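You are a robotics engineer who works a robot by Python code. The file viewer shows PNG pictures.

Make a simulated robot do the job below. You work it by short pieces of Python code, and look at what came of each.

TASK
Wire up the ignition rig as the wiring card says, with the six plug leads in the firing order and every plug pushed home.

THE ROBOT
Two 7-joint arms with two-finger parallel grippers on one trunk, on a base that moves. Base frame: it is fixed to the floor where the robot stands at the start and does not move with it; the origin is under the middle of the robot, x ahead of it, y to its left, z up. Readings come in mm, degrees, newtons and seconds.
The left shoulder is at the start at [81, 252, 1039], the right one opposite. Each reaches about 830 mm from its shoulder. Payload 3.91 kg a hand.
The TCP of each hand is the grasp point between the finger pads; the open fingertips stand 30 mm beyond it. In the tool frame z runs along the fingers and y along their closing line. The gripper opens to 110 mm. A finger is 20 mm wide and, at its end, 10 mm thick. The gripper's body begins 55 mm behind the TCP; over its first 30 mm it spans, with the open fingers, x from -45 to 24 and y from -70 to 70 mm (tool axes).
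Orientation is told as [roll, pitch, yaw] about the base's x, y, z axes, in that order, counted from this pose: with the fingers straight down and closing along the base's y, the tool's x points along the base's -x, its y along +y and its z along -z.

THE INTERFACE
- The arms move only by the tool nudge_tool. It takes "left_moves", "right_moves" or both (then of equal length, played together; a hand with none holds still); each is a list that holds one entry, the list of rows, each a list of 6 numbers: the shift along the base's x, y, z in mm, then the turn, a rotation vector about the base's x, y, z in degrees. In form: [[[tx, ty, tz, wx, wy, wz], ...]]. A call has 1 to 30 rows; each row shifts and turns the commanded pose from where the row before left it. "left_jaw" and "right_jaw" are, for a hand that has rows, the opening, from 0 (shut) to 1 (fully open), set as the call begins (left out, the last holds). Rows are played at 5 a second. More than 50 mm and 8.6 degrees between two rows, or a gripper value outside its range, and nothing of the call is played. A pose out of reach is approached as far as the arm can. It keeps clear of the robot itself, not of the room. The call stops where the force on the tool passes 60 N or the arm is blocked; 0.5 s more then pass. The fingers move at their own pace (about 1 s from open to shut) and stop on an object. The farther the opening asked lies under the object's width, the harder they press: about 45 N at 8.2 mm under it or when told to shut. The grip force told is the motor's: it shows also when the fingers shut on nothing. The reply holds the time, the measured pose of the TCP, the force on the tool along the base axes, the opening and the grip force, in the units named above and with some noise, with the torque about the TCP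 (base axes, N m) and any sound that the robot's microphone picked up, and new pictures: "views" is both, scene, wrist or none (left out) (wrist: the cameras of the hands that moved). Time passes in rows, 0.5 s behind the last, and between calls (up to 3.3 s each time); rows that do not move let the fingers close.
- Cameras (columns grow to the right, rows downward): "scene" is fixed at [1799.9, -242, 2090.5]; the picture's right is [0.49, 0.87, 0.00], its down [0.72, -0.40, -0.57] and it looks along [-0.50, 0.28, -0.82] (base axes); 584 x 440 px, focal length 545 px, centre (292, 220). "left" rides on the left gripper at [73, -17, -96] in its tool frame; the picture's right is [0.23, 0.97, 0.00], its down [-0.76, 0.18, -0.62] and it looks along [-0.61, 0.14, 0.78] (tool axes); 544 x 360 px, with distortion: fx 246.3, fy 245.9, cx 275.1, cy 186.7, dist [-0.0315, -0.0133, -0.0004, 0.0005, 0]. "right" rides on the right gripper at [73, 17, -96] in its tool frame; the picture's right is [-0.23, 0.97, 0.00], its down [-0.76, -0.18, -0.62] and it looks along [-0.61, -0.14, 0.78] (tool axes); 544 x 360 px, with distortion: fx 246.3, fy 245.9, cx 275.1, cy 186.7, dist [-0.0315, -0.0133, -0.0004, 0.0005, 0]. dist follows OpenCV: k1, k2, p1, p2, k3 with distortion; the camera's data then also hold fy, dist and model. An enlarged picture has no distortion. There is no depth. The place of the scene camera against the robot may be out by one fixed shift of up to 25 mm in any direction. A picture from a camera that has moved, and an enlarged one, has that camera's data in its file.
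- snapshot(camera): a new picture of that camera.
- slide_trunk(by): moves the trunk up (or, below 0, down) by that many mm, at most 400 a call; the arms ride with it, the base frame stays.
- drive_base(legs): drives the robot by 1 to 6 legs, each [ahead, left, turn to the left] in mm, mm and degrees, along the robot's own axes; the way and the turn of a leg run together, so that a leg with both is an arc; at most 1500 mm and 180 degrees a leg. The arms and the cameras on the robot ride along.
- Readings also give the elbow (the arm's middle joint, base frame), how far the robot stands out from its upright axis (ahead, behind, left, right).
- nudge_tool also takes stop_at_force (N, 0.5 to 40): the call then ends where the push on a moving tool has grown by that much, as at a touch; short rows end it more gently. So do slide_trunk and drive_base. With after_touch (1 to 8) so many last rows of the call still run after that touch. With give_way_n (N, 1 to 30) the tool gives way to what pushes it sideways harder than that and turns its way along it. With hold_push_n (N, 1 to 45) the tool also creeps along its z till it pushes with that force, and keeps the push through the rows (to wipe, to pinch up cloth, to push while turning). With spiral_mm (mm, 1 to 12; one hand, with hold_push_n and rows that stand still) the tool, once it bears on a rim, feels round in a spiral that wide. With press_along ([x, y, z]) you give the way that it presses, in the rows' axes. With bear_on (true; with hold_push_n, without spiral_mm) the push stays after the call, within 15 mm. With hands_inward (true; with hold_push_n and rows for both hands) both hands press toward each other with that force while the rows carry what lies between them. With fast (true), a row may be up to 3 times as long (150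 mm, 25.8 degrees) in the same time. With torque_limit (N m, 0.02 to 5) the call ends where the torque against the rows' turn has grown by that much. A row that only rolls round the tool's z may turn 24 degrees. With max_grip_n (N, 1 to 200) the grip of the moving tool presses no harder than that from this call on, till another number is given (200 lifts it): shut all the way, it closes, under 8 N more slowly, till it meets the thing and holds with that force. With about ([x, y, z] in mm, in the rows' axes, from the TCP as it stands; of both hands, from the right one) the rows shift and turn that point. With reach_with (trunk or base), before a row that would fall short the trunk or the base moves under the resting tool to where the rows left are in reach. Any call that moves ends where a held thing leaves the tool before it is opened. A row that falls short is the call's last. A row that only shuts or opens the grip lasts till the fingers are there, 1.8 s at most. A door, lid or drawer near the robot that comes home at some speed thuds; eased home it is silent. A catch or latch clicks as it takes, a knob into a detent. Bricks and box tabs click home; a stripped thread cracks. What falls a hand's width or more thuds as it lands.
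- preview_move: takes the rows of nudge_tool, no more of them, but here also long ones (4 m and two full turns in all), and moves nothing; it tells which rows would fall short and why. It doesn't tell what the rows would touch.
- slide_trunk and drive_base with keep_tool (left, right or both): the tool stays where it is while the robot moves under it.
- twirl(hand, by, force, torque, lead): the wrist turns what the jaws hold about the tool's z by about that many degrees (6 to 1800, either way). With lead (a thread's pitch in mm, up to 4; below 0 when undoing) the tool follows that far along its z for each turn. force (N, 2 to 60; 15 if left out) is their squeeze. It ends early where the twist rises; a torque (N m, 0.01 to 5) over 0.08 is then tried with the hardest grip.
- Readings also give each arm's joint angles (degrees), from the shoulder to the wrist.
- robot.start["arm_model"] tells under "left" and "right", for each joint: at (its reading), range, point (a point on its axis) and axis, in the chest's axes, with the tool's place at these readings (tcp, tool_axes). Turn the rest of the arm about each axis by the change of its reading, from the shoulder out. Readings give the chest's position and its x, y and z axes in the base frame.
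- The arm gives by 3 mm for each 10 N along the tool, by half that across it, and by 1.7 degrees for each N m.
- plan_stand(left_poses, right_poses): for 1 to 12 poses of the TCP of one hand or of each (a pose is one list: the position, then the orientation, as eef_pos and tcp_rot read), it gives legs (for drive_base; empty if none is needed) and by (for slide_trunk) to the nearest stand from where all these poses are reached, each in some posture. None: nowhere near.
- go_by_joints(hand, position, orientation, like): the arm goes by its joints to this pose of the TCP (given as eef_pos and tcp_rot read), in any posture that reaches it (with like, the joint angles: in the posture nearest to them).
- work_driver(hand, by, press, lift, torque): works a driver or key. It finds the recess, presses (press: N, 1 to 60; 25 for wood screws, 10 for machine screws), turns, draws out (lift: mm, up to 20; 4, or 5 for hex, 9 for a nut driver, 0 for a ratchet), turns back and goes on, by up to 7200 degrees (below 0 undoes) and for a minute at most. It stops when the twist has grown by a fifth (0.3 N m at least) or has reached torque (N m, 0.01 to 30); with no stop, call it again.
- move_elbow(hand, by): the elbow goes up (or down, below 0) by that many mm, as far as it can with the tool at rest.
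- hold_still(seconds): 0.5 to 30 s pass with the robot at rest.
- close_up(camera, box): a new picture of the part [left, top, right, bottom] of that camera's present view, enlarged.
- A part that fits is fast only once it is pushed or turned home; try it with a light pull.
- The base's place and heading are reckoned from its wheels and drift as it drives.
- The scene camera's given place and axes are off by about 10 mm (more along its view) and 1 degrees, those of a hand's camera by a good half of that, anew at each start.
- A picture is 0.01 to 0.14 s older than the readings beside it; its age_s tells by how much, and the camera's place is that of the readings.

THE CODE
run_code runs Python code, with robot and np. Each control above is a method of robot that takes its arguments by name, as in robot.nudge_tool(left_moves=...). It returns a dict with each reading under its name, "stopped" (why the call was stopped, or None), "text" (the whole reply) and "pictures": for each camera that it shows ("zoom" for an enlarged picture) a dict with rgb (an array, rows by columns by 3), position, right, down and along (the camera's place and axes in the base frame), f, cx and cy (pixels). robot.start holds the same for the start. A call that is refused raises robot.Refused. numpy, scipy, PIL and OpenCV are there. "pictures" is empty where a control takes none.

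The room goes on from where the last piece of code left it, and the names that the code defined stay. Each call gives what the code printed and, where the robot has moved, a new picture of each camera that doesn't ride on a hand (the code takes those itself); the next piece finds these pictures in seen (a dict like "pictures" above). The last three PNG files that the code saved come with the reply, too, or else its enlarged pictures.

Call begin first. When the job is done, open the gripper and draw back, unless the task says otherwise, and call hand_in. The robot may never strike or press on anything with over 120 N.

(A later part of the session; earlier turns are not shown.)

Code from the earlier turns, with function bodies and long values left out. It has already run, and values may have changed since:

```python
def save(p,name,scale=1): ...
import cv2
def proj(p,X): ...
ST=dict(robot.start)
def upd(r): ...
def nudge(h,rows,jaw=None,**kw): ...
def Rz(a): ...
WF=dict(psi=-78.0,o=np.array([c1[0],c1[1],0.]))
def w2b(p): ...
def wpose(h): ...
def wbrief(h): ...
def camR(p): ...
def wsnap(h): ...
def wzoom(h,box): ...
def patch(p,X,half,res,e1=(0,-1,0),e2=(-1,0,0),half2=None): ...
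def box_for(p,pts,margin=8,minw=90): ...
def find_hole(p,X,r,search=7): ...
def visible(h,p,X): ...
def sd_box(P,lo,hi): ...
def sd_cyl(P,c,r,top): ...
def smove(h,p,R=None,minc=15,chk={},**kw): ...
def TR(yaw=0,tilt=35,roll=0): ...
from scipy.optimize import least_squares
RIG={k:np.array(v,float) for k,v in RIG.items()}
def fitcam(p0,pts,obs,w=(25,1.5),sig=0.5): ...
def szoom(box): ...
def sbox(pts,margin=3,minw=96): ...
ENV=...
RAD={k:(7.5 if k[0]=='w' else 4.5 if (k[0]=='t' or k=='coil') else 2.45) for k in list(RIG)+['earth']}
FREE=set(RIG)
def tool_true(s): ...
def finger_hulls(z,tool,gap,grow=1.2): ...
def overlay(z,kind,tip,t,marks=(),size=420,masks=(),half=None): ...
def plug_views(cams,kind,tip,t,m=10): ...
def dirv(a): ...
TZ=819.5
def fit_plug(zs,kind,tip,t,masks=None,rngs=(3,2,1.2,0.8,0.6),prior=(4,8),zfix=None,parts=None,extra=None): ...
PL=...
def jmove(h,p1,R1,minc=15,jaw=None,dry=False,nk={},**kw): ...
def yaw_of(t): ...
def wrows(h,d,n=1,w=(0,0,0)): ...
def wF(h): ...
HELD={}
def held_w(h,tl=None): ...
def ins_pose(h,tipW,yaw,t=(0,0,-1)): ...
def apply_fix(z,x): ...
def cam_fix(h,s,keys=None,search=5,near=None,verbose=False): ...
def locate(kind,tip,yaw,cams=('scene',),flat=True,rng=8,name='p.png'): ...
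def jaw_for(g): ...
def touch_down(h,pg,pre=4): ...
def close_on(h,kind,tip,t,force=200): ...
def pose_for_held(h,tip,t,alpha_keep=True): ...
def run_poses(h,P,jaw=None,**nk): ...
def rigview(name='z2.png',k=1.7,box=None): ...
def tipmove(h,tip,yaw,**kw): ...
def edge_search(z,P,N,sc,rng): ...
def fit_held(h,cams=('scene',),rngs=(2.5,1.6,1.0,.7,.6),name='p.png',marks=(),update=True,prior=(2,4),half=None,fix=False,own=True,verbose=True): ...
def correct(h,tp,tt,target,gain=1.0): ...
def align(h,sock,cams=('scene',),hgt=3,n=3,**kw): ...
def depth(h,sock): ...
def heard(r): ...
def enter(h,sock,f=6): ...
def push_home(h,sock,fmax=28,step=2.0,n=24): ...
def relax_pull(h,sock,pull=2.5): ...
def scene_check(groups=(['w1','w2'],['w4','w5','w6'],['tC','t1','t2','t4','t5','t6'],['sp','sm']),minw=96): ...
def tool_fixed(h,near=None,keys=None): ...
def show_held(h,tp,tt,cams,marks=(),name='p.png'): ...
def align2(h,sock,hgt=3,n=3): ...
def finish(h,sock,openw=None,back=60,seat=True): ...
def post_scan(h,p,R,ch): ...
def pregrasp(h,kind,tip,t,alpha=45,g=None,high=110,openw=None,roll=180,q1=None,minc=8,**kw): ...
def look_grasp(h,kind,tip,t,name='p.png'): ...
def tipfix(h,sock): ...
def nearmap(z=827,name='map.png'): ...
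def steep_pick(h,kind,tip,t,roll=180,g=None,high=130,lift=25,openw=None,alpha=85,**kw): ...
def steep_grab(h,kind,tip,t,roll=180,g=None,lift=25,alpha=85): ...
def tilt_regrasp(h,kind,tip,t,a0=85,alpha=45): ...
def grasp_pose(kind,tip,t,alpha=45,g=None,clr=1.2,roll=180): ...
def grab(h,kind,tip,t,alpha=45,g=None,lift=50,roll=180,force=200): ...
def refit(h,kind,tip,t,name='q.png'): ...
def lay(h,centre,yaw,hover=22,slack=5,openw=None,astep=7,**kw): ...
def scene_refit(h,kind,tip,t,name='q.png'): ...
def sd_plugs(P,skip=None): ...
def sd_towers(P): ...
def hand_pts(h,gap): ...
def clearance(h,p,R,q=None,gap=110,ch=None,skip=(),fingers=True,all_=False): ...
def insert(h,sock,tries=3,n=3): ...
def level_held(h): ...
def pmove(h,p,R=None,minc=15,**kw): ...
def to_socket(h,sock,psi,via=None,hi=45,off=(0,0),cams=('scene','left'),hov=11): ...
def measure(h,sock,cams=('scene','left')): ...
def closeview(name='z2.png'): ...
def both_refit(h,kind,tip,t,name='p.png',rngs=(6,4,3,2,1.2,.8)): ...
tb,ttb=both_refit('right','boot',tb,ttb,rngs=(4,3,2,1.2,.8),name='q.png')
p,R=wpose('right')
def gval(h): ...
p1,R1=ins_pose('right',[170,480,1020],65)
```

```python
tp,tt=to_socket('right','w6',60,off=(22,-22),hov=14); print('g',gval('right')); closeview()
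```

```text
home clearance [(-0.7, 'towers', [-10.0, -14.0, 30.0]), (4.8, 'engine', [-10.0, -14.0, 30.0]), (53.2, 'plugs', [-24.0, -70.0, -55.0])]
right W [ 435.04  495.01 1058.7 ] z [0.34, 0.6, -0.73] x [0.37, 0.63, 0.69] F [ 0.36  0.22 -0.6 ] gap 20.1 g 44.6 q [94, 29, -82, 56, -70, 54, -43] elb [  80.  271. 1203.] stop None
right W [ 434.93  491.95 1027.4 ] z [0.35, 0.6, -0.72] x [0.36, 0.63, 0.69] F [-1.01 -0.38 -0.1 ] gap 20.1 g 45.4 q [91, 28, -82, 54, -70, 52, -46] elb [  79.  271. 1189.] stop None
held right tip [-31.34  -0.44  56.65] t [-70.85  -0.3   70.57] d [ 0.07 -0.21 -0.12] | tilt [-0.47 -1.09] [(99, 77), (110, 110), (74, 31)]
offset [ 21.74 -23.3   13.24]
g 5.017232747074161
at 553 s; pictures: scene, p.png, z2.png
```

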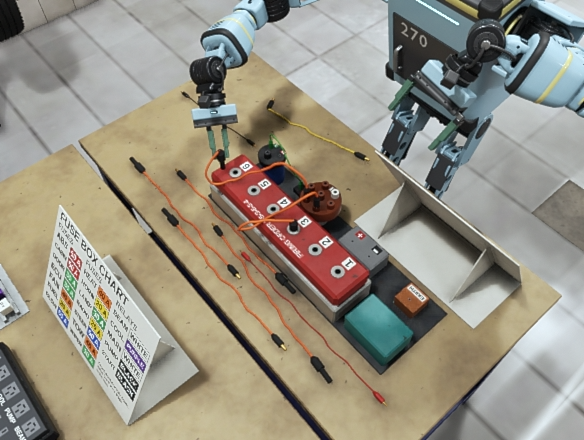

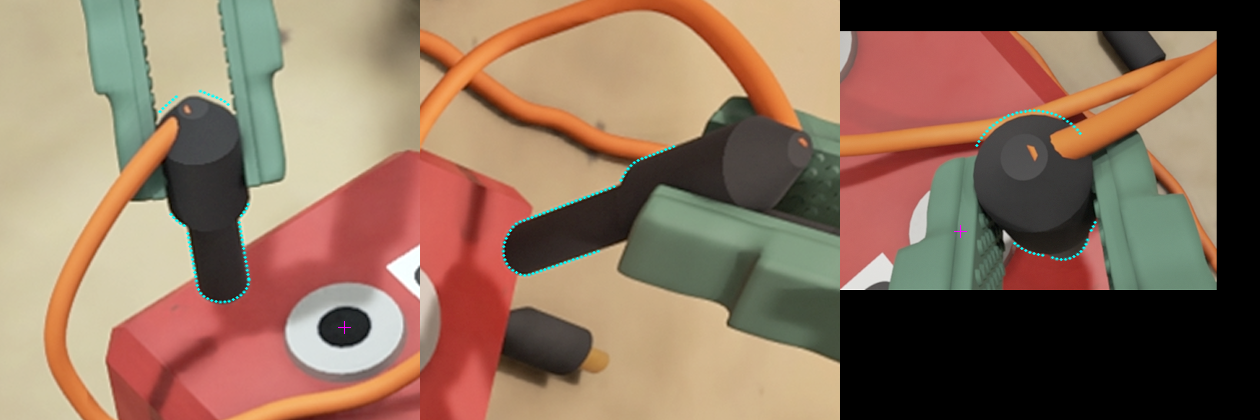

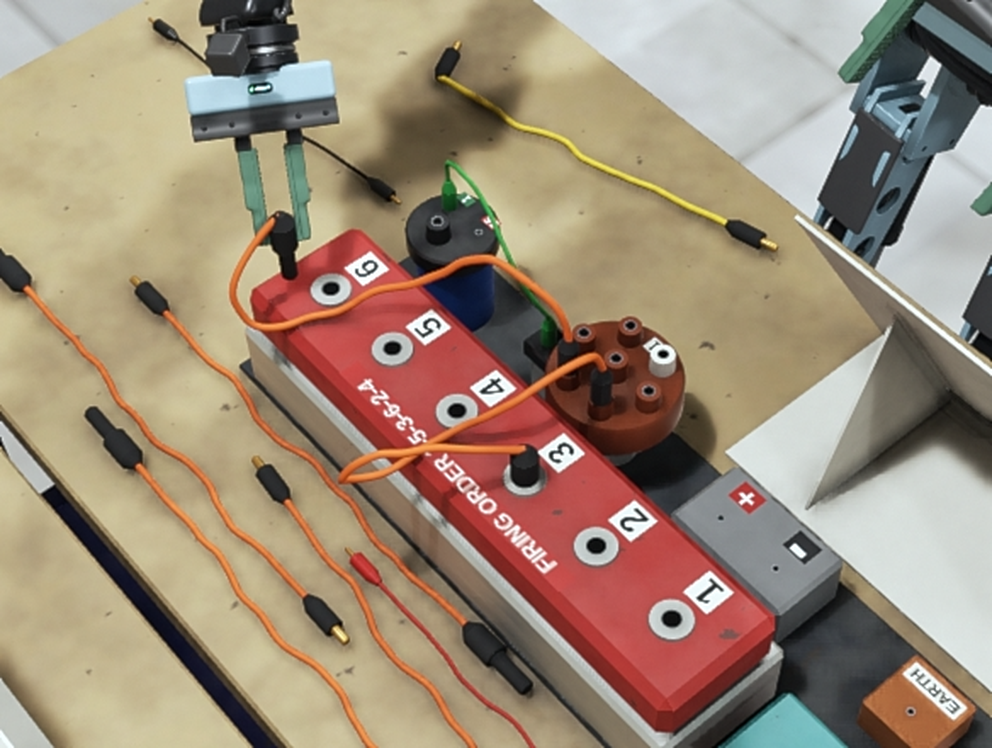

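```python
def push_to(h,sock,dmax,fmax=22):
    for i in range(20):
        F=wF(h); d=depth(h,sock)
        if d>=dmax or F[2]>fmax: break
        lat=np.clip(F[:2]*0.08,-0.5,0.5)*(np.abs(F[:2])>1.5); r=nudge(h,wrows(h,[lat[0],lat[1],-2],2)+[[0]*6]*2); print('  d',round(depth(h,sock),1),'F',wF(h),heard(r))
def unload(h):
    for i in range(6):
        F=wF(h)
        if np.linalg.norm(F)<2.2: break
        nudge(h,wrows(h,np.r_[np.clip(F[:2]*0.15,-.6,.6),np.clip(F[2]*0.3,-1,3.5)],2)+[[0]*6]*2)
def regrip_up(h,up):
    unload(h); k=HELD[h]['kind']; nudge(h,[[0]*6]*2,jaw=jaw_for(2*PL[k]['r']+4)); nudge(h,wrows(h,[0,0,up],3)+[[0]*6]); nudge(h,[[0]*6]*2,jaw=0.0)
    HELD[h]['tip']=HELD[h]['tip']+up*HELD[h]['t']; print('regrip gap',ST[h+'_finger_gap'],'F',wF(h))
correct('right',tp,tt*[1,.5,1],RIG['w6']+[0,0,10])
align2('right','w6',hgt=2.5); enter('right','w6'); e=tipfix('right','w6'); print(e)
if e[2]<-5:
    push_to('right','w6',26); print(tipfix('right','w6')); regrip_up('right',7); sn=push_home('right','w6'); print(sn,tipfix('right','w6'))
tp,tt=held_w('right',tool_fixed('right',RIG['w6'],FREE-{'w6'})); show_held('right',tp,tt,['scene','left'],[RIG['w6']])
```

```text
err [0.28 0.19 9.6 ] tilt [ 0.17 -0.91]
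fix right ['w5'] [ 0.56  0.88  0.56  0.03 -0.01 -0.01] res 0.0
   err [-0.34 -2.21  4.17] tilt [ 0.08 -0.05]
fix right ['w5', 'tC'] [ 1.46  1.61 -1.16 -0.01 -0.05 -0.06] res 0.01
   err [-0.    1.33  0.33] tilt [-0.25  0.22]
enter: depth 14.5 F [-0.45 -1.02 -2.3 ] True []
fix right ['w5', 't4'] [ 0.14  1.31 -1.42 -0.03 -0.05 -0.  ] res 0.01
[  0.11   0.61 -16.07]
  d 14.5 F [-0.51 -2.14  3.4 ] []
  d 16.2 F [-2.33 -2.02  5.2 ] []
  d 17.5 F [-1.51 -1.18  4.6 ] []
  d 17.4 F [-0.81 -1.25  4.8 ] []
  d 19.2 F [-0.86 -1.03  5.9 ] []
  d 19.7 F [-0.78 -1.97  7.3 ] []
  d 19.4 F [-3.03 -2.36 12.7 ] []
  d 19.6 F [-1.45 -2.22 13.9 ] []
  d 20.5 F [-2.24 -3.37 14.7 ] []
  d 24.8 F [-1.95 -1.28 11.9 ] []
  d 26.6 F [-1.9 -1.5 11.3] []
fix right ['w5', 't4'] [ 1.83  0.48 -1.03 -0.01 -0.04 -0.05] res 0.01
[  0.13   0.73 -28.83]
regrip gap 20.1 F [ 0.13 -0.34  0.1 ]
  d 29.1 F [1.43 0.38 3.2 ] []
  d 29.1 F [-1.32 -0.82  8.5 ] []
  d 29.0 F [ 0.06 -1.04 10.3 ] []
  d 27.8 F [-1.86 -0.9  13.  ] []
  d 31.0 F [-1.85 -1.72 12.3 ] []
  d 31.8 F [-0.55 -1.   14.4 ] []
  d 34.0 F [-0.68 -0.25 12.7 ] []
  d 34.7 F [-0.9  -1.64 12.8 ] ['heard: snap']
fix right ['w5', 't4'] [ 0.31  1.35 -0.94  0.01 -0.02 -0.06] res 0.01
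True [ -0.17  -0.15 -36.65]
fix right ['w5', 't4'] [ 0.3   1.37 -0.94  0.   -0.02 -0.06] res 0.01
at 584 s; pictures: scene, p.png
```

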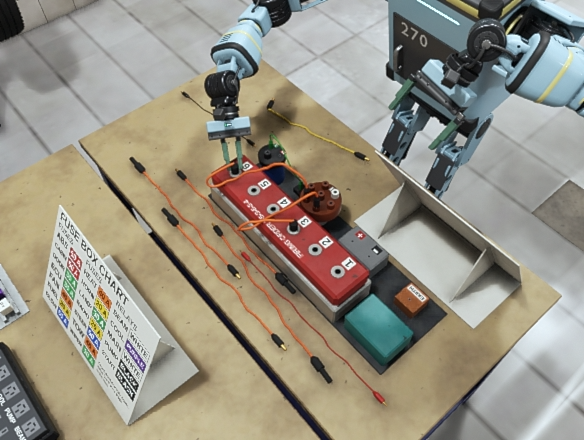

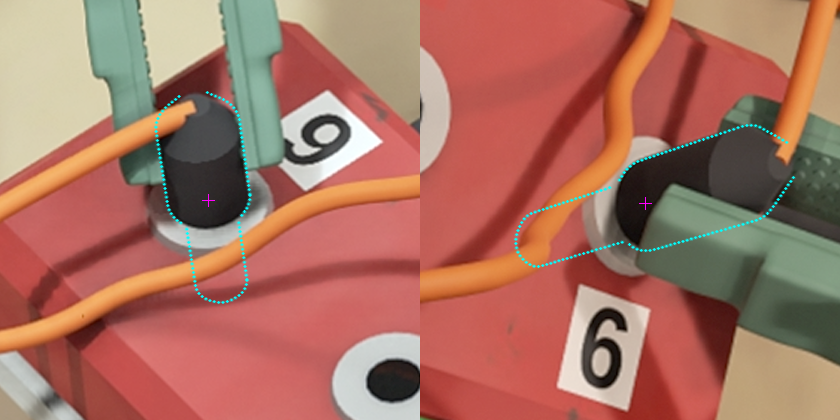

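```python
finish('right','w6')
p,R=wpose('right'); smove('right',p-70*R[:,2]+[-10,0,20],minc=5)
smove('right',[170,420,1150],TR(15,35,0),jaw=0.8); robot.hold_still(seconds=.5)
s=wsnap('left'); x=cam_fix('left',s,verbose=True)
LAB={}
cand={f'n{i}':((386,931-80*(i-1),944),15) for i in range(1,7)}
cand.update(plus=((274,866,883.5),14),minus=((274,926,883.5),14),l15=((266,551,931.5),9),l1=((266,512,931.5),9),cap1=((249,731,922),8),learth=((284,1071,866.5),14),txa=((458,790,944),13),txb=((458,700,944),13),txc=((458,650,944),13))
ims=[]
for k,(X,hw) in cand.items():
    X=np.array(X,float); P=[X+[a*(hw+12),b*(hw+12),0] for a in(-1,1) for b in(-1,1)]
    z1=szoom(sbox(P)); z2=apply_fix(wzoom('left',box_for(s,P)),x); sc=[]
    for zz in np.arange(X[2]-4,X[2]+4.1,0.25):
        Xz=np.r_[X[:2],zz]; a_=patch(z1,Xz,hw,0.4)[0].mean(2); b_=patch(z2,Xz,hw,0.4)[0].mean(2); sc.append((np.corrcoef(a_.ravel(),b_.ravel())[0,1],zz))
    c_,zz=max(sc); print(k,round(c_,3),zz); Xz=np.r_[X[:2],zz]
    ims.append(np.vstack([cv2.resize(patch(z_,Xz,hw,0.25)[0],(96,96)) for z_ in(z1,z2)])); LAB[k]=dict(X=Xz,hw=hw,z1=z1,z2=z2,c=c_)
save(np.hstack(ims),'p.png'); closeview()
```

```text
seat d 34.8 F [-1.7  -1.96 15.9 ] []
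pull: depth 34.7 F [ 0.63 -0.36 -3.5 ]
right W [ 391.14  476.34 1026.4 ] z [0.35, 0.61, -0.71] x [0.36, 0.61, 0.71] F [ 0.39 -0.09 -0.3 ] gap 29.2 g 0.0 q [89, 39, -82, 72, -74, 48, -38] elb [  50.  220. 1187.] stop None
[]
right W [ 356.69  432.93 1095.2 ] z [0.35, 0.61, -0.71] x [0.36, 0.61, 0.71] F [ 0.68 -0.16 -0.8 ] gap 29.2 g 0.0 q [94, 49, -80, 83, -72, 54, -33] elb [  14.  169. 1213.] stop None
right W [ 170.23  421.17 1149.8 ] z [0.56, 0.15, -0.82] x [0.79, 0.21, 0.58] F [ 0.61 -0.04 -0.6 ] gap 87.9 g 0.0 q [111, 66, -87, 136, -108, 76, 59] elb [ -59.  114. 1271.] stop None
fix left ['w2', 'w4', 'w5', 'tC', 't1', 't2', 't4', 't5', 'coil', 'c15', 'sm', 'earth'] [ 0.34  0.64  0.84 -0.16  0.07 -0.05] res 0.1
n1 0.991 946.5
n2 0.988 946.25
n3 0.971 946.25
n4 0.982 946.5
n5 0.811 946.25
n6 0.973 946.5
plus 0.953 883.5
minus 0.984 883.5
l15 0.198 931.0
l1 0.875 931.0
cap1 0.843 925.5
learth 0.944 866.5
txa 0.92 946.25
txb 0.5 946.5
txc 0.905 946.25
at 599 s; pictures: scene, p.png, z2.png
```

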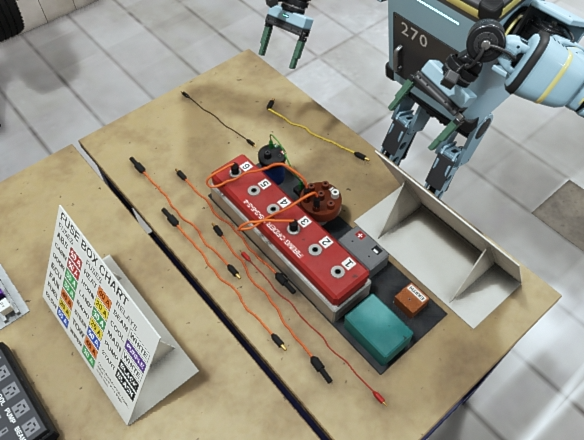

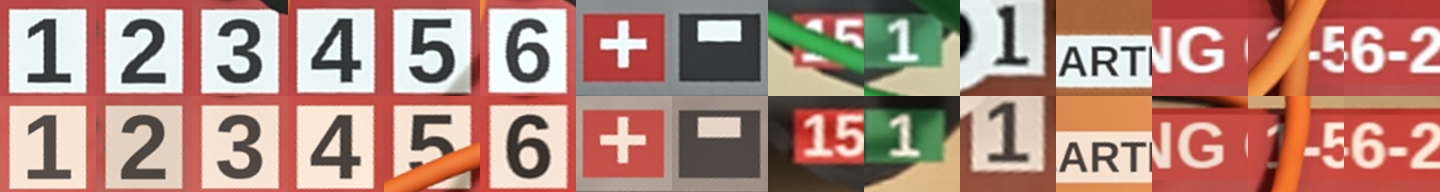

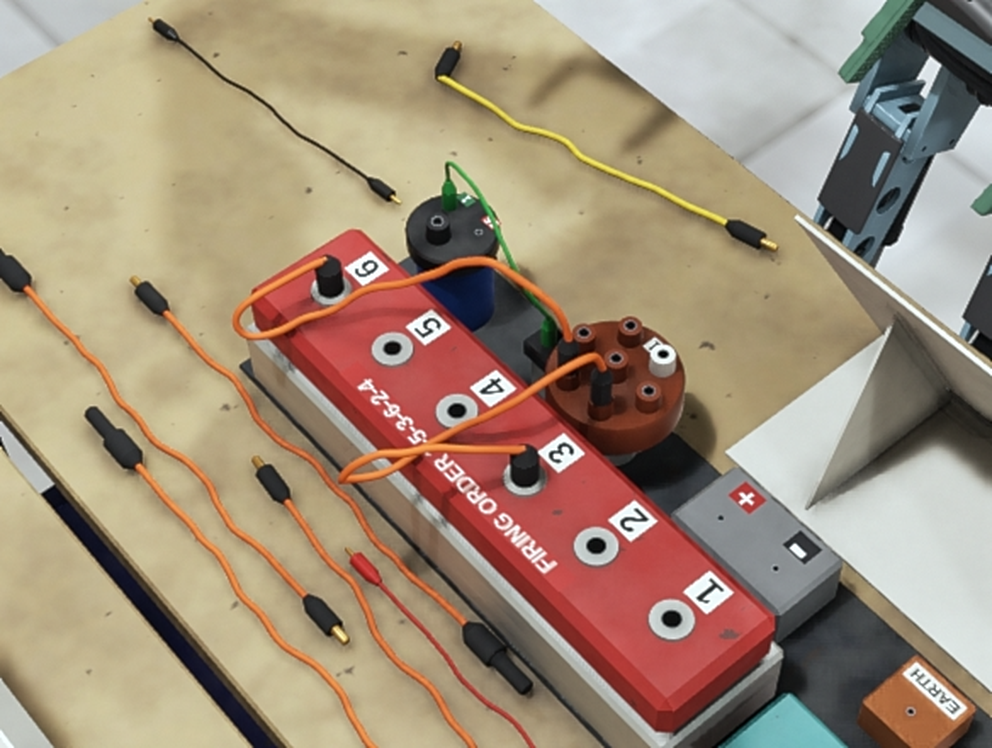

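```python
ENV['engine']=lambda P:sd_box(P,[368,478,TZ],[474,984,946.5]); ENV['cap']=lambda P:sd_cyl(P,(293,731),56.5,925.5)
TM={}
def mk_t(k,z,X,hw,hh=None):
    X=np.array(X,float); TM[k]=dict(X=X,hw=hw,hh=hh or hw,T=cv2.GaussianBlur(patch(z,X,hw,0.25,half2=hh or hw)[0].astype(np.float32).mean(2),(0,0),1.0))
for i in range(1,7): mk_t(f'n{i}',LAB[f'n{i}']['z1'],np.r_[LAB[f'n{i}']['X'][:2],946.4],13)
mk_t('plus',LAB['plus']['z1'],[275,866,883.5],13); mk_t('minus',LAB['minus']['z1'],[275,926,883.5],13)
mk_t('learth',LAB['learth']['z1'],[280,1071,866.5],22,8); mk_t('txa',LAB['txa']['z1'],[457,790,946.4],13,9); mk_t('txc',LAB['txc']['z1'],[457,650,946.4],13,9)
mk_t('l15',LAB['l15']['z2'],[267,548,931.4],7,5); mk_t('l1',LAB['l1']['z2'],[267,514,931.4],7,5); mk_t('cap1',LAB['cap1']['z2'],[251,730,925.5],6,6)
def find_label(z,k,search):
    t=TM[k]; search=np.ceil(search); im,P=patch(z,t['X'],t['hw']+search,0.25,half2=t['hh']+search); g=cv2.GaussianBlur(im.astype(np.float32).mean(2),(0,0),1.0)
    M=cv2.matchTemplate(g,t['T'],cv2.TM_CCOEFF_NORMED); j,i=np.unravel_index(M.argmax(),M.shape)
    if not(0<i<M.shape[1]-1 and 0<j<M.shape[0]-1): return None,0
    sub=lambda a,b,c:0.5*(a-c)/(a-2*b+c)
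    du=(i+sub(*M[j,i-1:i+2]))*0.25-search; dv=(j+sub(*M[j-1:j+2,i]))*0.25-search
    return t['X']+np.array([-dv,-du,0]),float(M[j,i])
LG=[['w1','n1'],['w2','n2'],['w3','n3','txa'],['w4','n4','txc'],['w5','n5'],['w6','n6'],['tC','t1','t2','t3','t4','t5','t6','cap1'],['coil','c15','c1','l15','l1'],['sp','sm','plus','minus'],['earth','learth']]
def lpos(k): return RIG[k] if k in RIG else TM[k]['X']
def measure_sockets(h,s,keys,search=7,groups=None):
    pts=[];obs=[];ks=[]
    for g in LG:
        g=[k for k in g if k in keys and visible(h,s,lpos(k))]
        if not g: continue
        z=wzoom(h,box_for(s,[lpos(k)+np.array(d)*(search+(9 if k in RIG else TM[k]['hw'])) for k in g for d in([1,1,0],[-1,-1,0],[1,-1,0],[-1,1,0])],2))
        for k in g:
            if k in RIG:
                Xf,sc,e,rr,im=find_hole(z,RIG[k],RAD[k],search); ok=sc>25 and e<0.05 and abs(rr/RAD[k]-1)<0.12
            else:
                Xf,sc=find_label(z,k,search); ok=sc>(0.88 if TM[k]['hw']>8 else 0.92)
            if ok: u,v=proj(z,Xf); pts.append(lpos(k)); obs.append(((u-z['cx'])/z['f'],(v-z['cy'])/z['f'])); ks.append(k)
    return ks,np.array(pts),np.array(obs)
def cam_fix(h,s,keys=None,search=5,near=None,verbose=False):
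    keys=set(FREE if keys is None else keys)|set(TM)
    if near is not None: keys={k for k in keys if np.linalg.norm(lpos(k)-near)<260}
    ks,pts,obs=measure_sockets(h,s,keys,search)
    if len(ks)==0: print('no fix',h); return np.zeros(6)
    q,x,e=fitcam(s,pts,obs,w=(2,0.12),sig=0.12)
    if verbose or len(ks)<3 or np.abs(e).max()>0.5: print('fix',h,ks,x,'res',np.abs(e).max(1).round(2))
    return x
def register(h,search=30,apply=True):
    for it,(ks_,se) in enumerate((([k for k in FREE if k[0]=='w']+['n1','n2','n3','n4','n5','n6','plus','learth'],search),(set(FREE)|set(TM),5))):
        if it==0 and search<=5: continue
        s=wsnap(h); ks,pts,obs=measure_sockets(h,s,ks_,se)
        if len(ks)<3: print('register: too few',ks); return None
        Rc=camR(s); c0=pts.mean(0)*[1,1,0]
        def f(x):
            P=(pts-c0)@Rz(x[2]).T+c0+[x[0],x[1],x[3]]; c=(P-s['position'])@Rc
            return np.r_[((c[:,:2]/c[:,2:]-obs)*c[:,2:]).ravel(),x[2]*0.05,x[3]*0.3]
        so=least_squares(f,np.zeros(4),loss='soft_l1',f_scale=0.5); x=so.x
        print('reg',h,len(ks),'dx,dy,dpsi,dz',x,'res',np.abs(so.fun[:-2]).max().round(2))
        if apply:
            o=w2b(Rz(x[2])@(-c0)+c0+[x[0],x[1],0]); WF['psi']+=x[2]; WF['o']=np.r_[o[:2],0]
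    return x
cam_fix('left',wsnap('left'),verbose=True); cam_fix('right',wsnap('right'),verbose=True)
ty,tty=locate('pin',[37,667],104,name='q.png')
ty,tty=pregrasp('right','pin',ty,tty)
```

```text
fix left ['n1', 'w2', 'n2', 'n3', 'txa', 'w4', 'n4', 'txc', 'w5', 'n6', 'tC', 't1', 't2', 't4', 't5', 'cap1', 'coil', 'c15', 'l15', 'l1', 'sm', 'plus', 'minus', 'earth', 'learth'] [ 0.42  0.1   1.17 -0.1   0.09 -0.04] res [0.05 0.06 0.1  0.07 0.1  0.03 0.01 0.1  0.16 0.14 0.03 0.03 0.03 0.02 0.03 0.01 0.03 0.09 0.24 0.19 0.07 0.08 0.03 0.07 0.11]
fix right ['n2', 'tC', 't1', 't2', 't4', 't5', 'coil', 'c15', 'l15', 'sp', 'sm', 'plus', 'minus'] [ 0.08  2.6  -1.05 -0.06  0.   -0.05] res [0.08 0.06 0.01 0.05 0.04 0.07 0.08 0.07 0.13 0.12 0.14 0.1  0.11]
pin tip [ 36.7  669.96 828.01] yaw 104.5 pitch 0.0 [(143, 137)]
grasp clearance (116.6, 'coil', [24.0, -70.0, -115.0])
right W [ 48.56 623.02 959.4 ] z [-0.18, 0.69, -0.7] x [0.18, -0.68, -0.71] F [-0.2  -1.29  0.2 ] gap 29.9 g 0.1 q [78, 44, -92, 125, -93, 44, 148] elb [  14.  192. 1132.] stop None
right W [ 47.97 623.16 870.9 ] z [-0.18, 0.68, -0.71] x [0.18, -0.69, -0.71] F [ 0.58  0.27 -0.5 ] gap 29.9 g 0.1 q [68, 41, -95, 115, -96, 39, 138] elb [   3.  209. 1088.] stop None
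lateral 0.3 dz -1.8 dyaw -0.2 [(103, 95)]
at 605 s; pictures: scene, q.png, p.png
```

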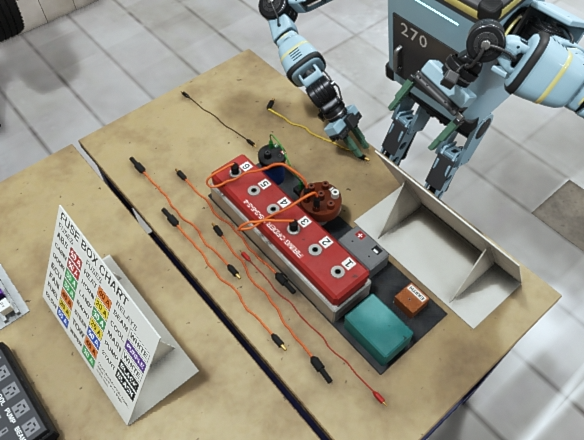

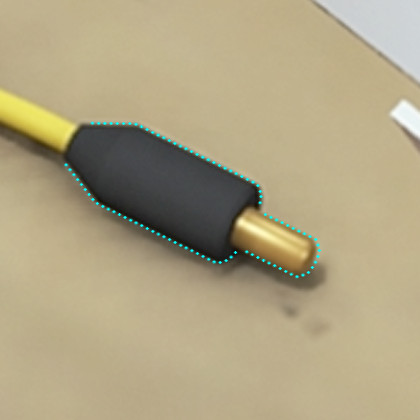

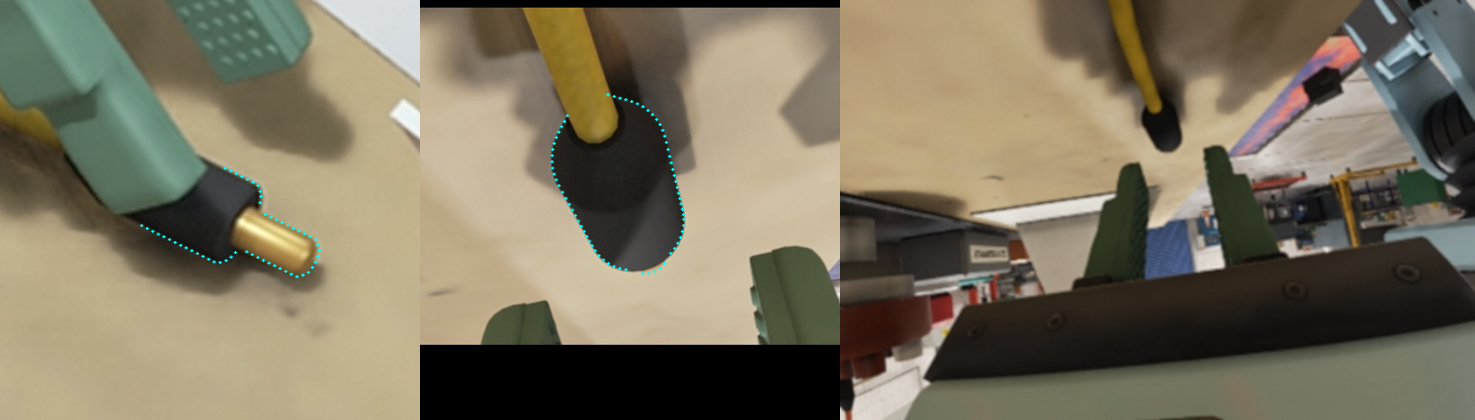

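```python
grab('right','pin',ty,tty,lift=60)
smove('right',[100,620,970],minc=10)
p1,R1=ins_pose('right',[170,670,985],25); jmove('right',p1,R1,astep=6,step=25)
tp,tt=to_socket('right','tC',20,via=[[240,705,990]],hi=35); print(gval('right')); closeview()
```

```text
touch True [ 0.06 -0.78 -1.18]
closed gap 15.1 g 45.2 [-20.73   0.    48.59] [-0.71  0.    0.71]
gap 15.1
right W [ 99.99 620.17 971.4 ] z [-0.18, 0.68, -0.71] x [0.17, -0.68, -0.71] F [-0.01 -1.33 -0.4 ] gap 0.0 g 34.8 q [79, 42, -88, 116, -82, 48, 138] elb [  27.  207. 1143.] stop None
right W [100.11 620.24 971.5 ] z [-0.18, 0.68, -0.71] x [0.18, -0.69, -0.7] F [ 0.78 -0.18 -0.4 ] gap 0.0 g 34.4 q [79, 42, -88, 116, -82, 48, 138] elb [  25.  205. 1140.] stop stopped in row 2 (right hand): the held thing left the tool; the commanded pose is now the measured one
Traceback (most recent call last):
  File "code106", line 3, in <module>
    p1,R1=ins_pose('right',[170,670,985],25); jmove('right',p1,R1,astep=6,step=25)
                                              ~~~~~^^^^^^^^^^^^^^^^^^^^^^^^^^^^^^^
  File "code43", line 50, in jmove
    if r['stopped']: wbrief(h); raise RuntimeError(r['stopped'])
                                ^^^^^^^^^^^^^^^^^^^^^^^^^^^^^^^^
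RuntimeError: stopped in row 2 (right hand): the held thing left the tool; the commanded pose is now the measured one
at 612 s; pictures: scene
```

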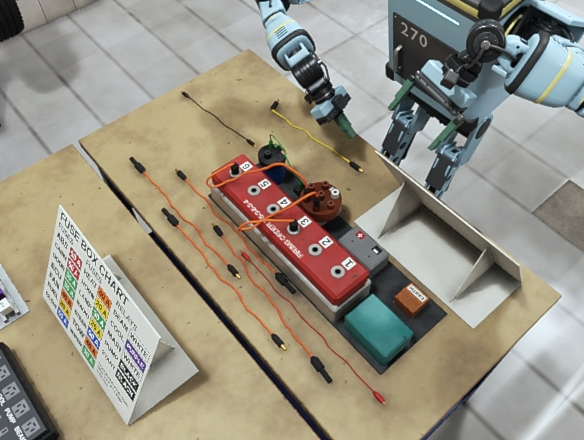

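```python
HELD.pop('right',None); MISHAPS=['yellow plug slipped from the fingers and fell about 10 cm onto the table']
nudge('right',[[0]*6]*2,jaw=jaw_for(30))
nearmap(828); save(wsnap('right'),'a.png',1.5)
```

```text
at 613 s; pictures: scene, map.png, a.png
```

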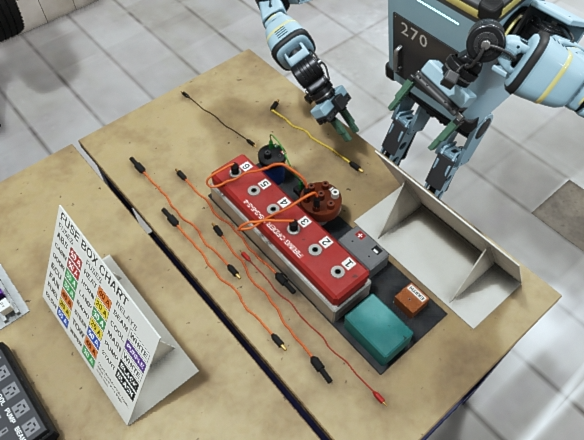

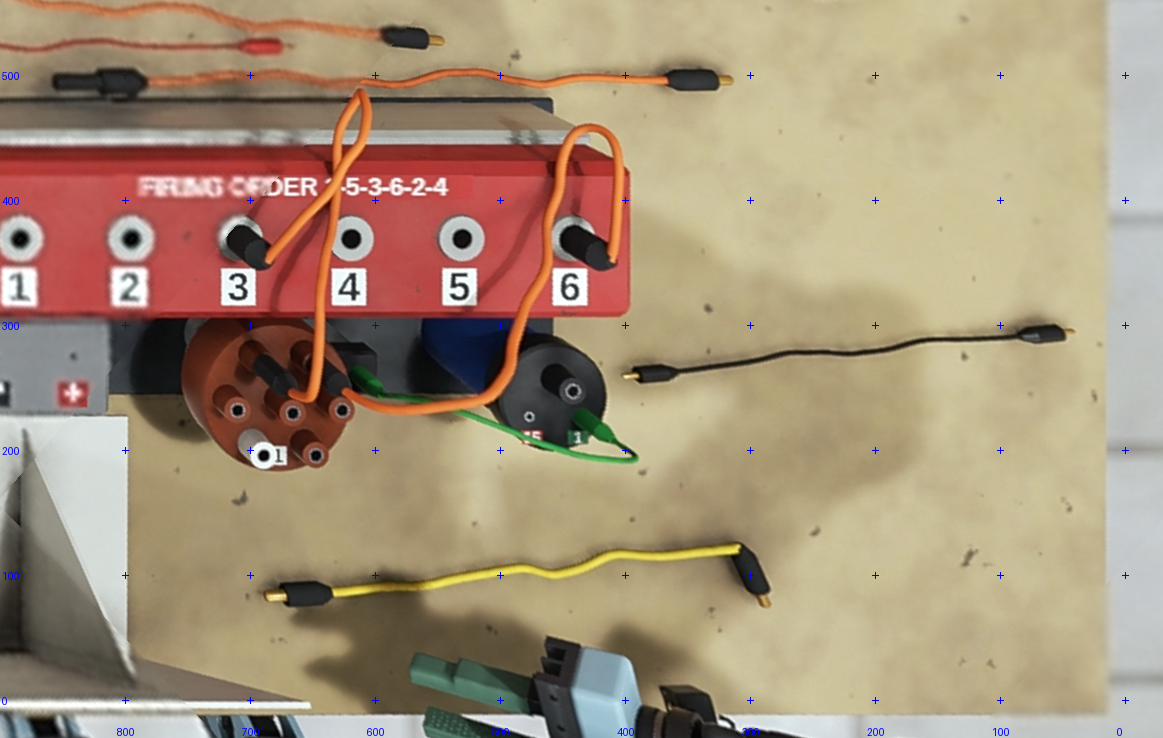

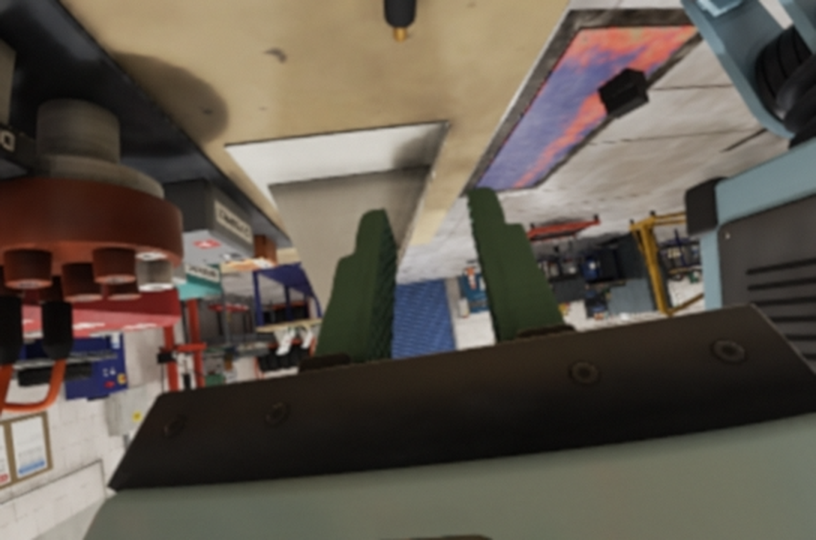

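```python
def touch_down(h,pg,pre=4,rise=0.3):
    p,R=wpose(h); nudge(h,wrows(h,pg+[0,0,pre]-p,max(1,int(np.ceil(np.linalg.norm(pg-p)/12))))+[[0]*6],stop_at_force=6)
    if ST['stopped']: print('early stop',wpose(h)[0]-pg,wF(h)); return False
    r=nudge(h,wrows(h,[0,0,-pre-6],pre+6),stop_at_force=3); e=wpose(h)[0]-pg; print('touch',bool(r['stopped']),e,'F',wF(h))
    if rise: nudge(h,wrows(h,[0,0,rise]))
    return bool(r['stopped']) and abs(e[2]+1.2)<3
def own_fit(h):
    s=wsnap(h); tl=tool_true(s); H=HELD[h]; tip,t=held_w(h,tl); zs=plug_views([h],H['kind'],tip,t); zs[0]['own']=H['kind']!='lt'; m=[finger_hulls(zs[0],tl,ST[h+'_finger_gap'],1)]
    tp,tt,info=fit_plug(zs,H['kind'],tip,t,m,rngs=(3,2,1.2,.8),prior=(3,1),extra=lambda c,t_:np.array([(c+t_*PL[H['kind']]['L']/2-tip)@t/0.3]))
    p,R=tl; c=R.T@(tp-tt*(PL[H['kind']]['front']+PL[H['kind']]['bl']*0.7)-p); print('own: axis depth from corner',round(float((40-c[0]-c[2])/1.414),2),'y',round(c[1],2),'gap',ST[h+'_finger_gap'],info)
    return overlay(zs[0],H['kind'],tp,tt,masks=m[0],size=300)
ty,tty=locate('pin',[84,689],92,name='q.png')
ty,tty=pregrasp('right','pin',ty,tty,high=70)
pg,Rg=grasp_pose('pin',ty,tty,45,g=10); touch_down('right',pg,rise=0); close_on('right','pin',ty,tty)
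ims=[own_fit('right')]; nudge('right',wrows('right',[0,0,8],2)+[[0]*6]); ims.append(own_fit('right'))
for i in range(2): upd(robot.hold_still(seconds=3)); ims.append(own_fit('right'))
nudge('right',wrows('right',[0,0,12],1)+wrows('right',[0,0,-12],1)+wrows('right',[15,0,0],1)+wrows('right',[-15,0,0],1)+[[0]*6]); ims.append(own_fit('right'))
save(np.hstack(ims),'p.png')
```

```text
pin tip [ 83.43 689.57 828.02] yaw 93.5 pitch 0.0 [(139, 127)]
grasp clearance (95.8, 'coil', [24.0, -70.0, -115.0])
right W [ 85.57 643.43 919.1 ] z [-0.05, 0.71, -0.7] x [0.04, -0.7, -0.71] F [0.14 0.58 0.7 ] gap 30.2 g 0.1 q [73, 40, -92, 118, -104, 39, 159] elb [  22.  214. 1107.] stop None
right W [ 87.73 639.11 870.1 ] z [-0.03, 0.7, -0.71] x [0.05, -0.71, -0.7] F [ 0.18 -0.56 -0.2 ] gap 30.2 g 0.0 q [69, 39, -95, 112, -107, 35, 155] elb [  11.  220. 1088.] stop None
lateral -0.7 dz -0.4 dyaw 0.2 [(101, 92)]
touch True [-0.55  0.63 -0.68] F [ 0.1  -0.44 -0.3 ]
closed gap 15.0 g 44.8 [-18.77   0.    47.11] [-0.71  0.    0.7 ]
own: axis depth from corner 6.89 y -0.4 gap 15.0 [(50, 37)]
own: axis depth from corner 6.91 y -0.41 gap 15.0 [(50, 37)]
own: axis depth from corner 6.9 y -0.42 gap 15.0 [(50, 37)]
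own: axis depth from corner 6.9 y -0.4 gap 15.0 [(50, 37)]
own: axis depth from corner 6.9 y -0.4 gap 15.0 [(50, 37)]
at 627 s; pictures: scene, q.png, p.png
```

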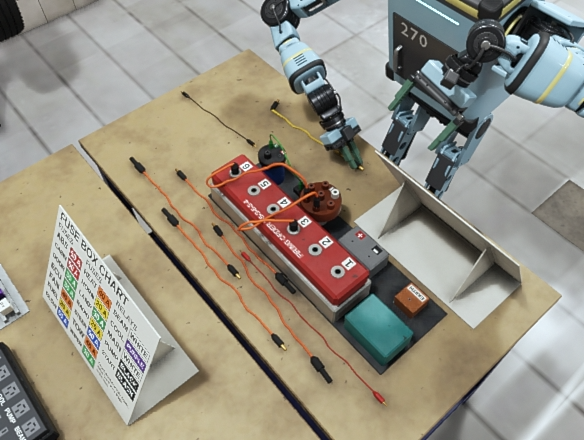

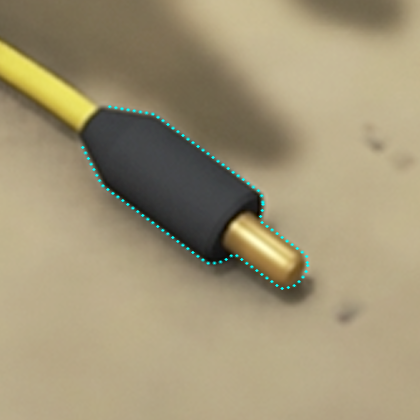

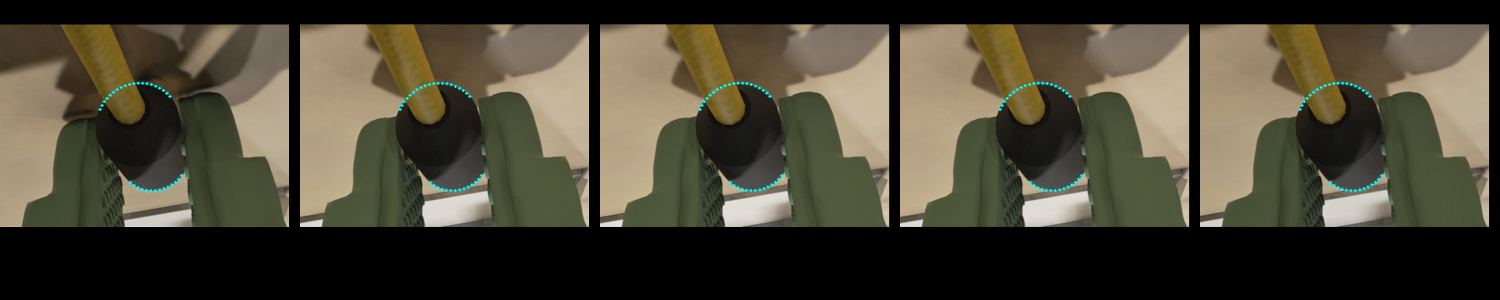

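```python
smove('right',[110,630,950],minc=10,step=15); own_fit('right')
p1,R1=ins_pose('right',[170,670,985],25); jmove('right',p1,R1,astep=5,step=15); own_fit('right')
tp,tt=to_socket('right','tC',20,via=[[240,705,990]],hi=35); print(gval('right')); closeview()
```

```text
right W [107.88 629.6  950.6 ] z [-0.04, 0.7, -0.71] x [0.05, -0.71, -0.7] F [ 0.32 -0.8  -0.2 ] gap 15.0 g 44.6 q [76, 42, -90, 118, -98, 42, 156] elb [  20.  205. 1130.] stop None
own: axis depth from corner 6.96 y -0.41 gap 15.0 [(49, 34)]
right W [ 153.57  662.33 1030.9 ] z [0.64, 0.3, -0.7] x [0.64, 0.3, 0.71] F [-0.36 -0.22  0.2 ] gap 15.0 g 44.9 q [108, 19, -112, 128, -145, 73, 100] elb [  99.  326. 1268.] stop None
own: axis depth from corner 7.15 y -0.53 gap 15.0 [(50, 29)]
home clearance [(3.7, 'towers', [-10.0, 12.0, 30.0]), (9.6, 'plugs', [10.0, 22.0, 30.0]), (22.3, 'cap', [-10.0, -12.0, 30.0])]
right W [ 222.95  698.7  1036.6 ] z [0.67, 0.24, -0.7] x [0.66, 0.24, 0.71] F [-0.51  0.02 -0.3 ] gap 15.0 g 45.5 q [108, 13, -109, 112, -139, 69, 96] elb [ 109.  360. 1271.] stop None
right W [ 271.68  722.59 1026.  ] z [0.67, 0.24, -0.7] x [0.66, 0.24, 0.71] F [-0.17 -0.27 -0.4 ] gap 15.0 g 44.5 q [106, 8, -109, 98, -137, 62, 90] elb [ 111.  387. 1258.] stop None
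right W [ 274.42  725.02 1002.7 ] z [0.67, 0.25, -0.7] x [0.65, 0.24, 0.72] F [ 0.18 -0.56 -0.3 ] gap 15.0 g 45.2 q [103, 7, -110, 96, -141, 61, 91] elb [ 113.  392. 1243.] stop None
held right tip [-16.39  -0.37  44.46] t [-72.04  -1.11  69.34] d [ 0.09 -0.1  -0.09] | tilt [-0.45  0.32] [(49, 45), (14, 8), (47, 27)]
offset [ 0.65  2.48 13.42]
5.841046130123079
at 653 s; pictures: scene, p.png, z2.png
```

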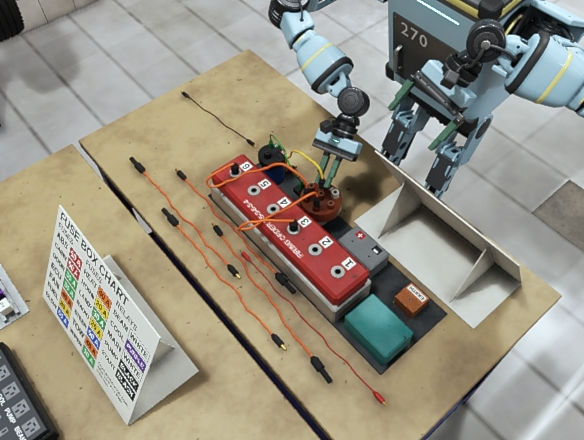

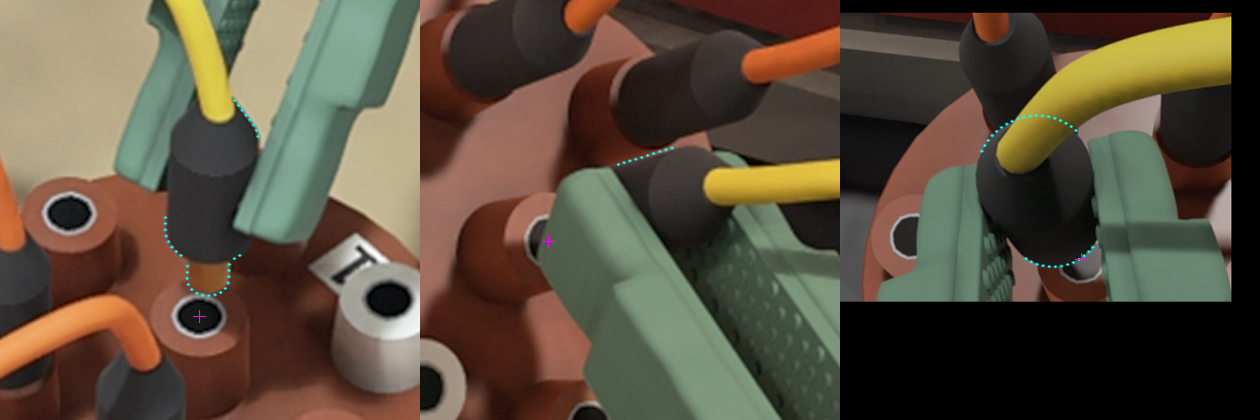

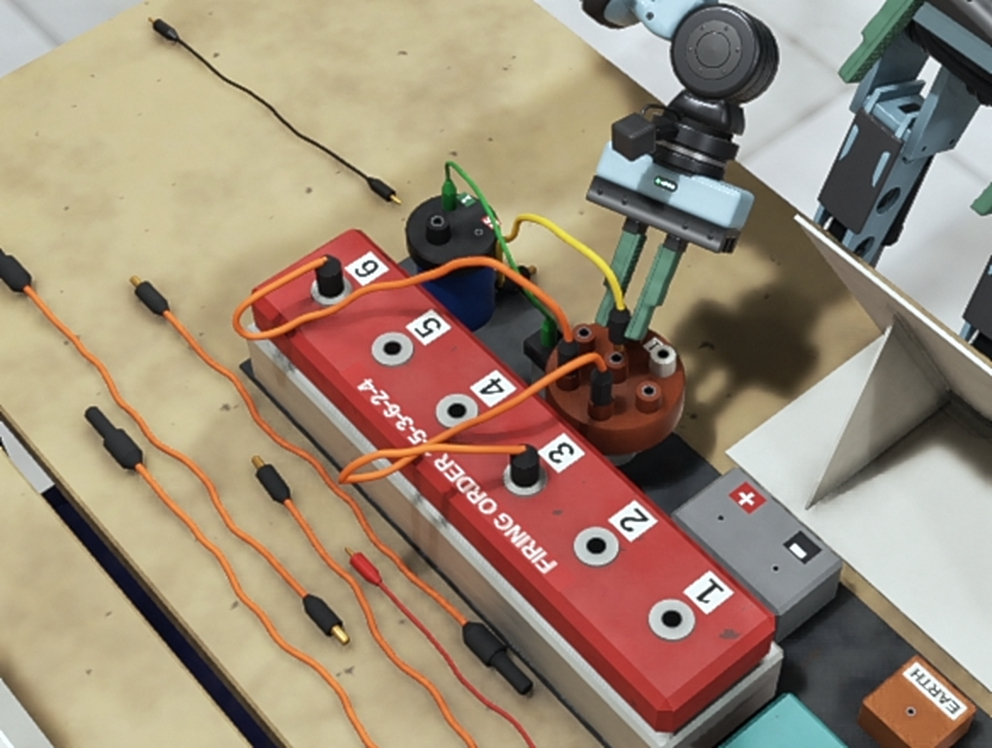

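```python
correct('right',tp,tt*[1,.5,1],RIG['tC']+[0,0,5])
align2('right','tC',hgt=2.5); enter('right','tC'); e=tipfix('right','tC'); print(e)
if e[2]<-3.6:
    push_to('right','tC',8.5,fmax=11); print(tipfix('right','tC')); regrip_up('right',4); sn=push_home('right','tC'); print(sn,tipfix('right','tC'))
tp,tt=held_w('right',tool_fixed('right',RIG['tC'],FREE-{'tC'})); show_held('right',tp,tt,['scene','left'],[RIG['tC']])
```

```text
err [0.02 0.19 4.98] tilt [-0.25 -0.27]
   err [-0.68 -0.56  2.89] tilt [-0.23 -0.27]
   err [ 0.1  -0.95  1.78] tilt [-0.21 -0.29]
enter: depth 7.5 F [ 0.65  0.57 -4.2 ] True []
[ 0.01 -0.05 -8.27]
  d 7.3 F [-0.6  -0.78 -1.1 ] []
  d 7.4 F [-0.69 -1.17  3.7 ] []
  d 8.3 F [ 0.01 -0.82  4.1 ] []
  d 9.2 F [ 0.25 -2.42  9.1 ] []
[ -0.04  -0.1  -10.44]
regrip gap 15.4 F [-0.12 -0.49  0.9 ]
  d 9.8 F [ 0.3  -0.48  6.8 ] []
  d 10.1 F [-0.84 -0.52  9.6 ] []
  d 10.5 F [-2.4 -1.9 11.6] []
  d 10.4 F [-0.17 -2.43 12.9 ] []
  d 10.8 F [-1.45 -2.64 15.8 ] []
  d 16.3 F [-1.  -1.2 13.4] ['heard: snap']
True [ -0.3   -0.37 -16.64]
at 686 s; pictures: scene, p.png
```

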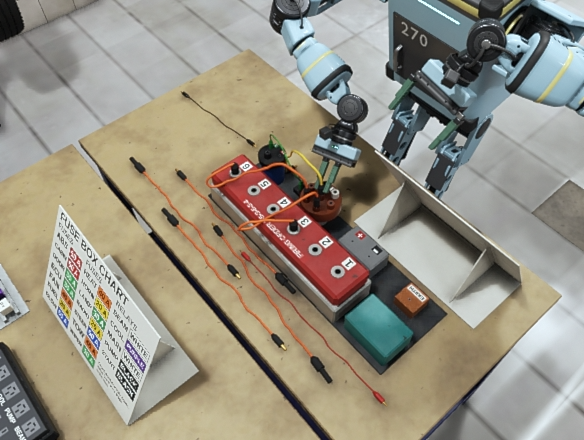

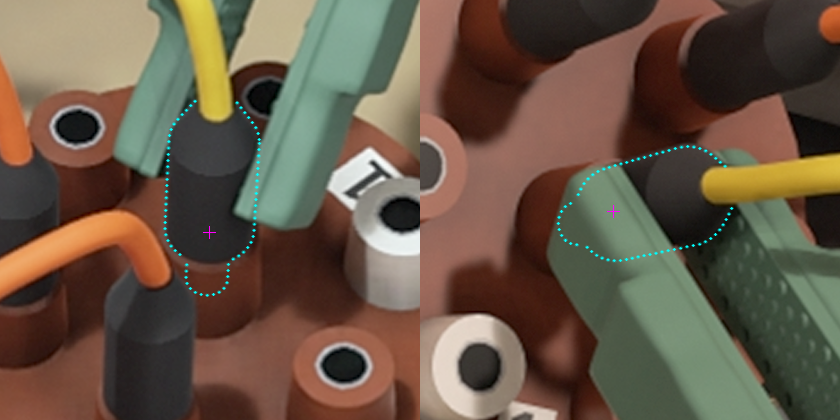

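```python
import inspect
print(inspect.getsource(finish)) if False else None
r=finish('right','tC',seat=False,openw=22)
print(r if not isinstance(r,dict) else list(r.keys()))
print(wbrief('right') if callable(wbrief) else '')
```

```text
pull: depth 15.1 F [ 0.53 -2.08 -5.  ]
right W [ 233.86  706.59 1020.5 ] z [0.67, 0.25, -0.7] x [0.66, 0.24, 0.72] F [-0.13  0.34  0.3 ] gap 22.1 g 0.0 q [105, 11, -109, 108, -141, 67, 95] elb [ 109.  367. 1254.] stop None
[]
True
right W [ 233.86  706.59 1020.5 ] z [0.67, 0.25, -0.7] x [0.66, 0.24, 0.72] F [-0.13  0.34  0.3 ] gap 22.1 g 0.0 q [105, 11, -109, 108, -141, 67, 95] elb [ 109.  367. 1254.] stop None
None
at 696 s; pictures: scene
```

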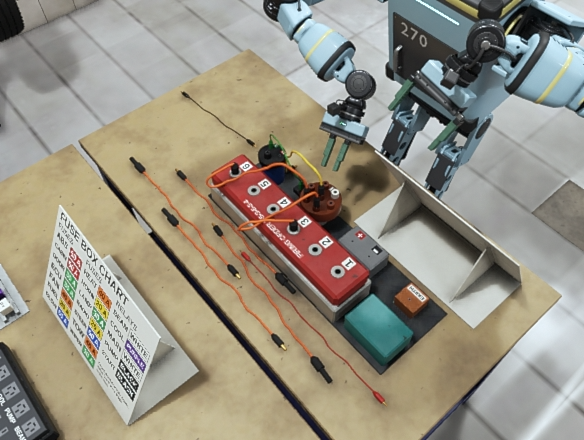

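```python
p,R=wpose('right'); smove('right',p-40*R[:,2]+[-20,0,10],minc=5)
smove('right',[150,500,1130],TR(15,35,0),jaw=0.8)
nearmap()
wsnap('right')
import inspect
```

```text
right W [ 186.61  696.73 1059.2 ] z [0.67, 0.25, -0.7] x [0.66, 0.24, 0.72] F [ 0.1  -0.44 -0.6 ] gap 22.1 g 0.1 q [110, 13, -107, 119, -138, 75, 99] elb [ 107.  358. 1278.] stop None
right W [ 153.25  500.33 1127.4 ] z [0.56, 0.15, -0.82] x [0.79, 0.22, 0.58] F [-0.27  0.17  0.8 ] gap 88.0 g 0.0 q [123, 49, -105, 139, -114, 73, 80] elb [   1.  175. 1328.] stop None
at 699 s; pictures: scene, map.png
```

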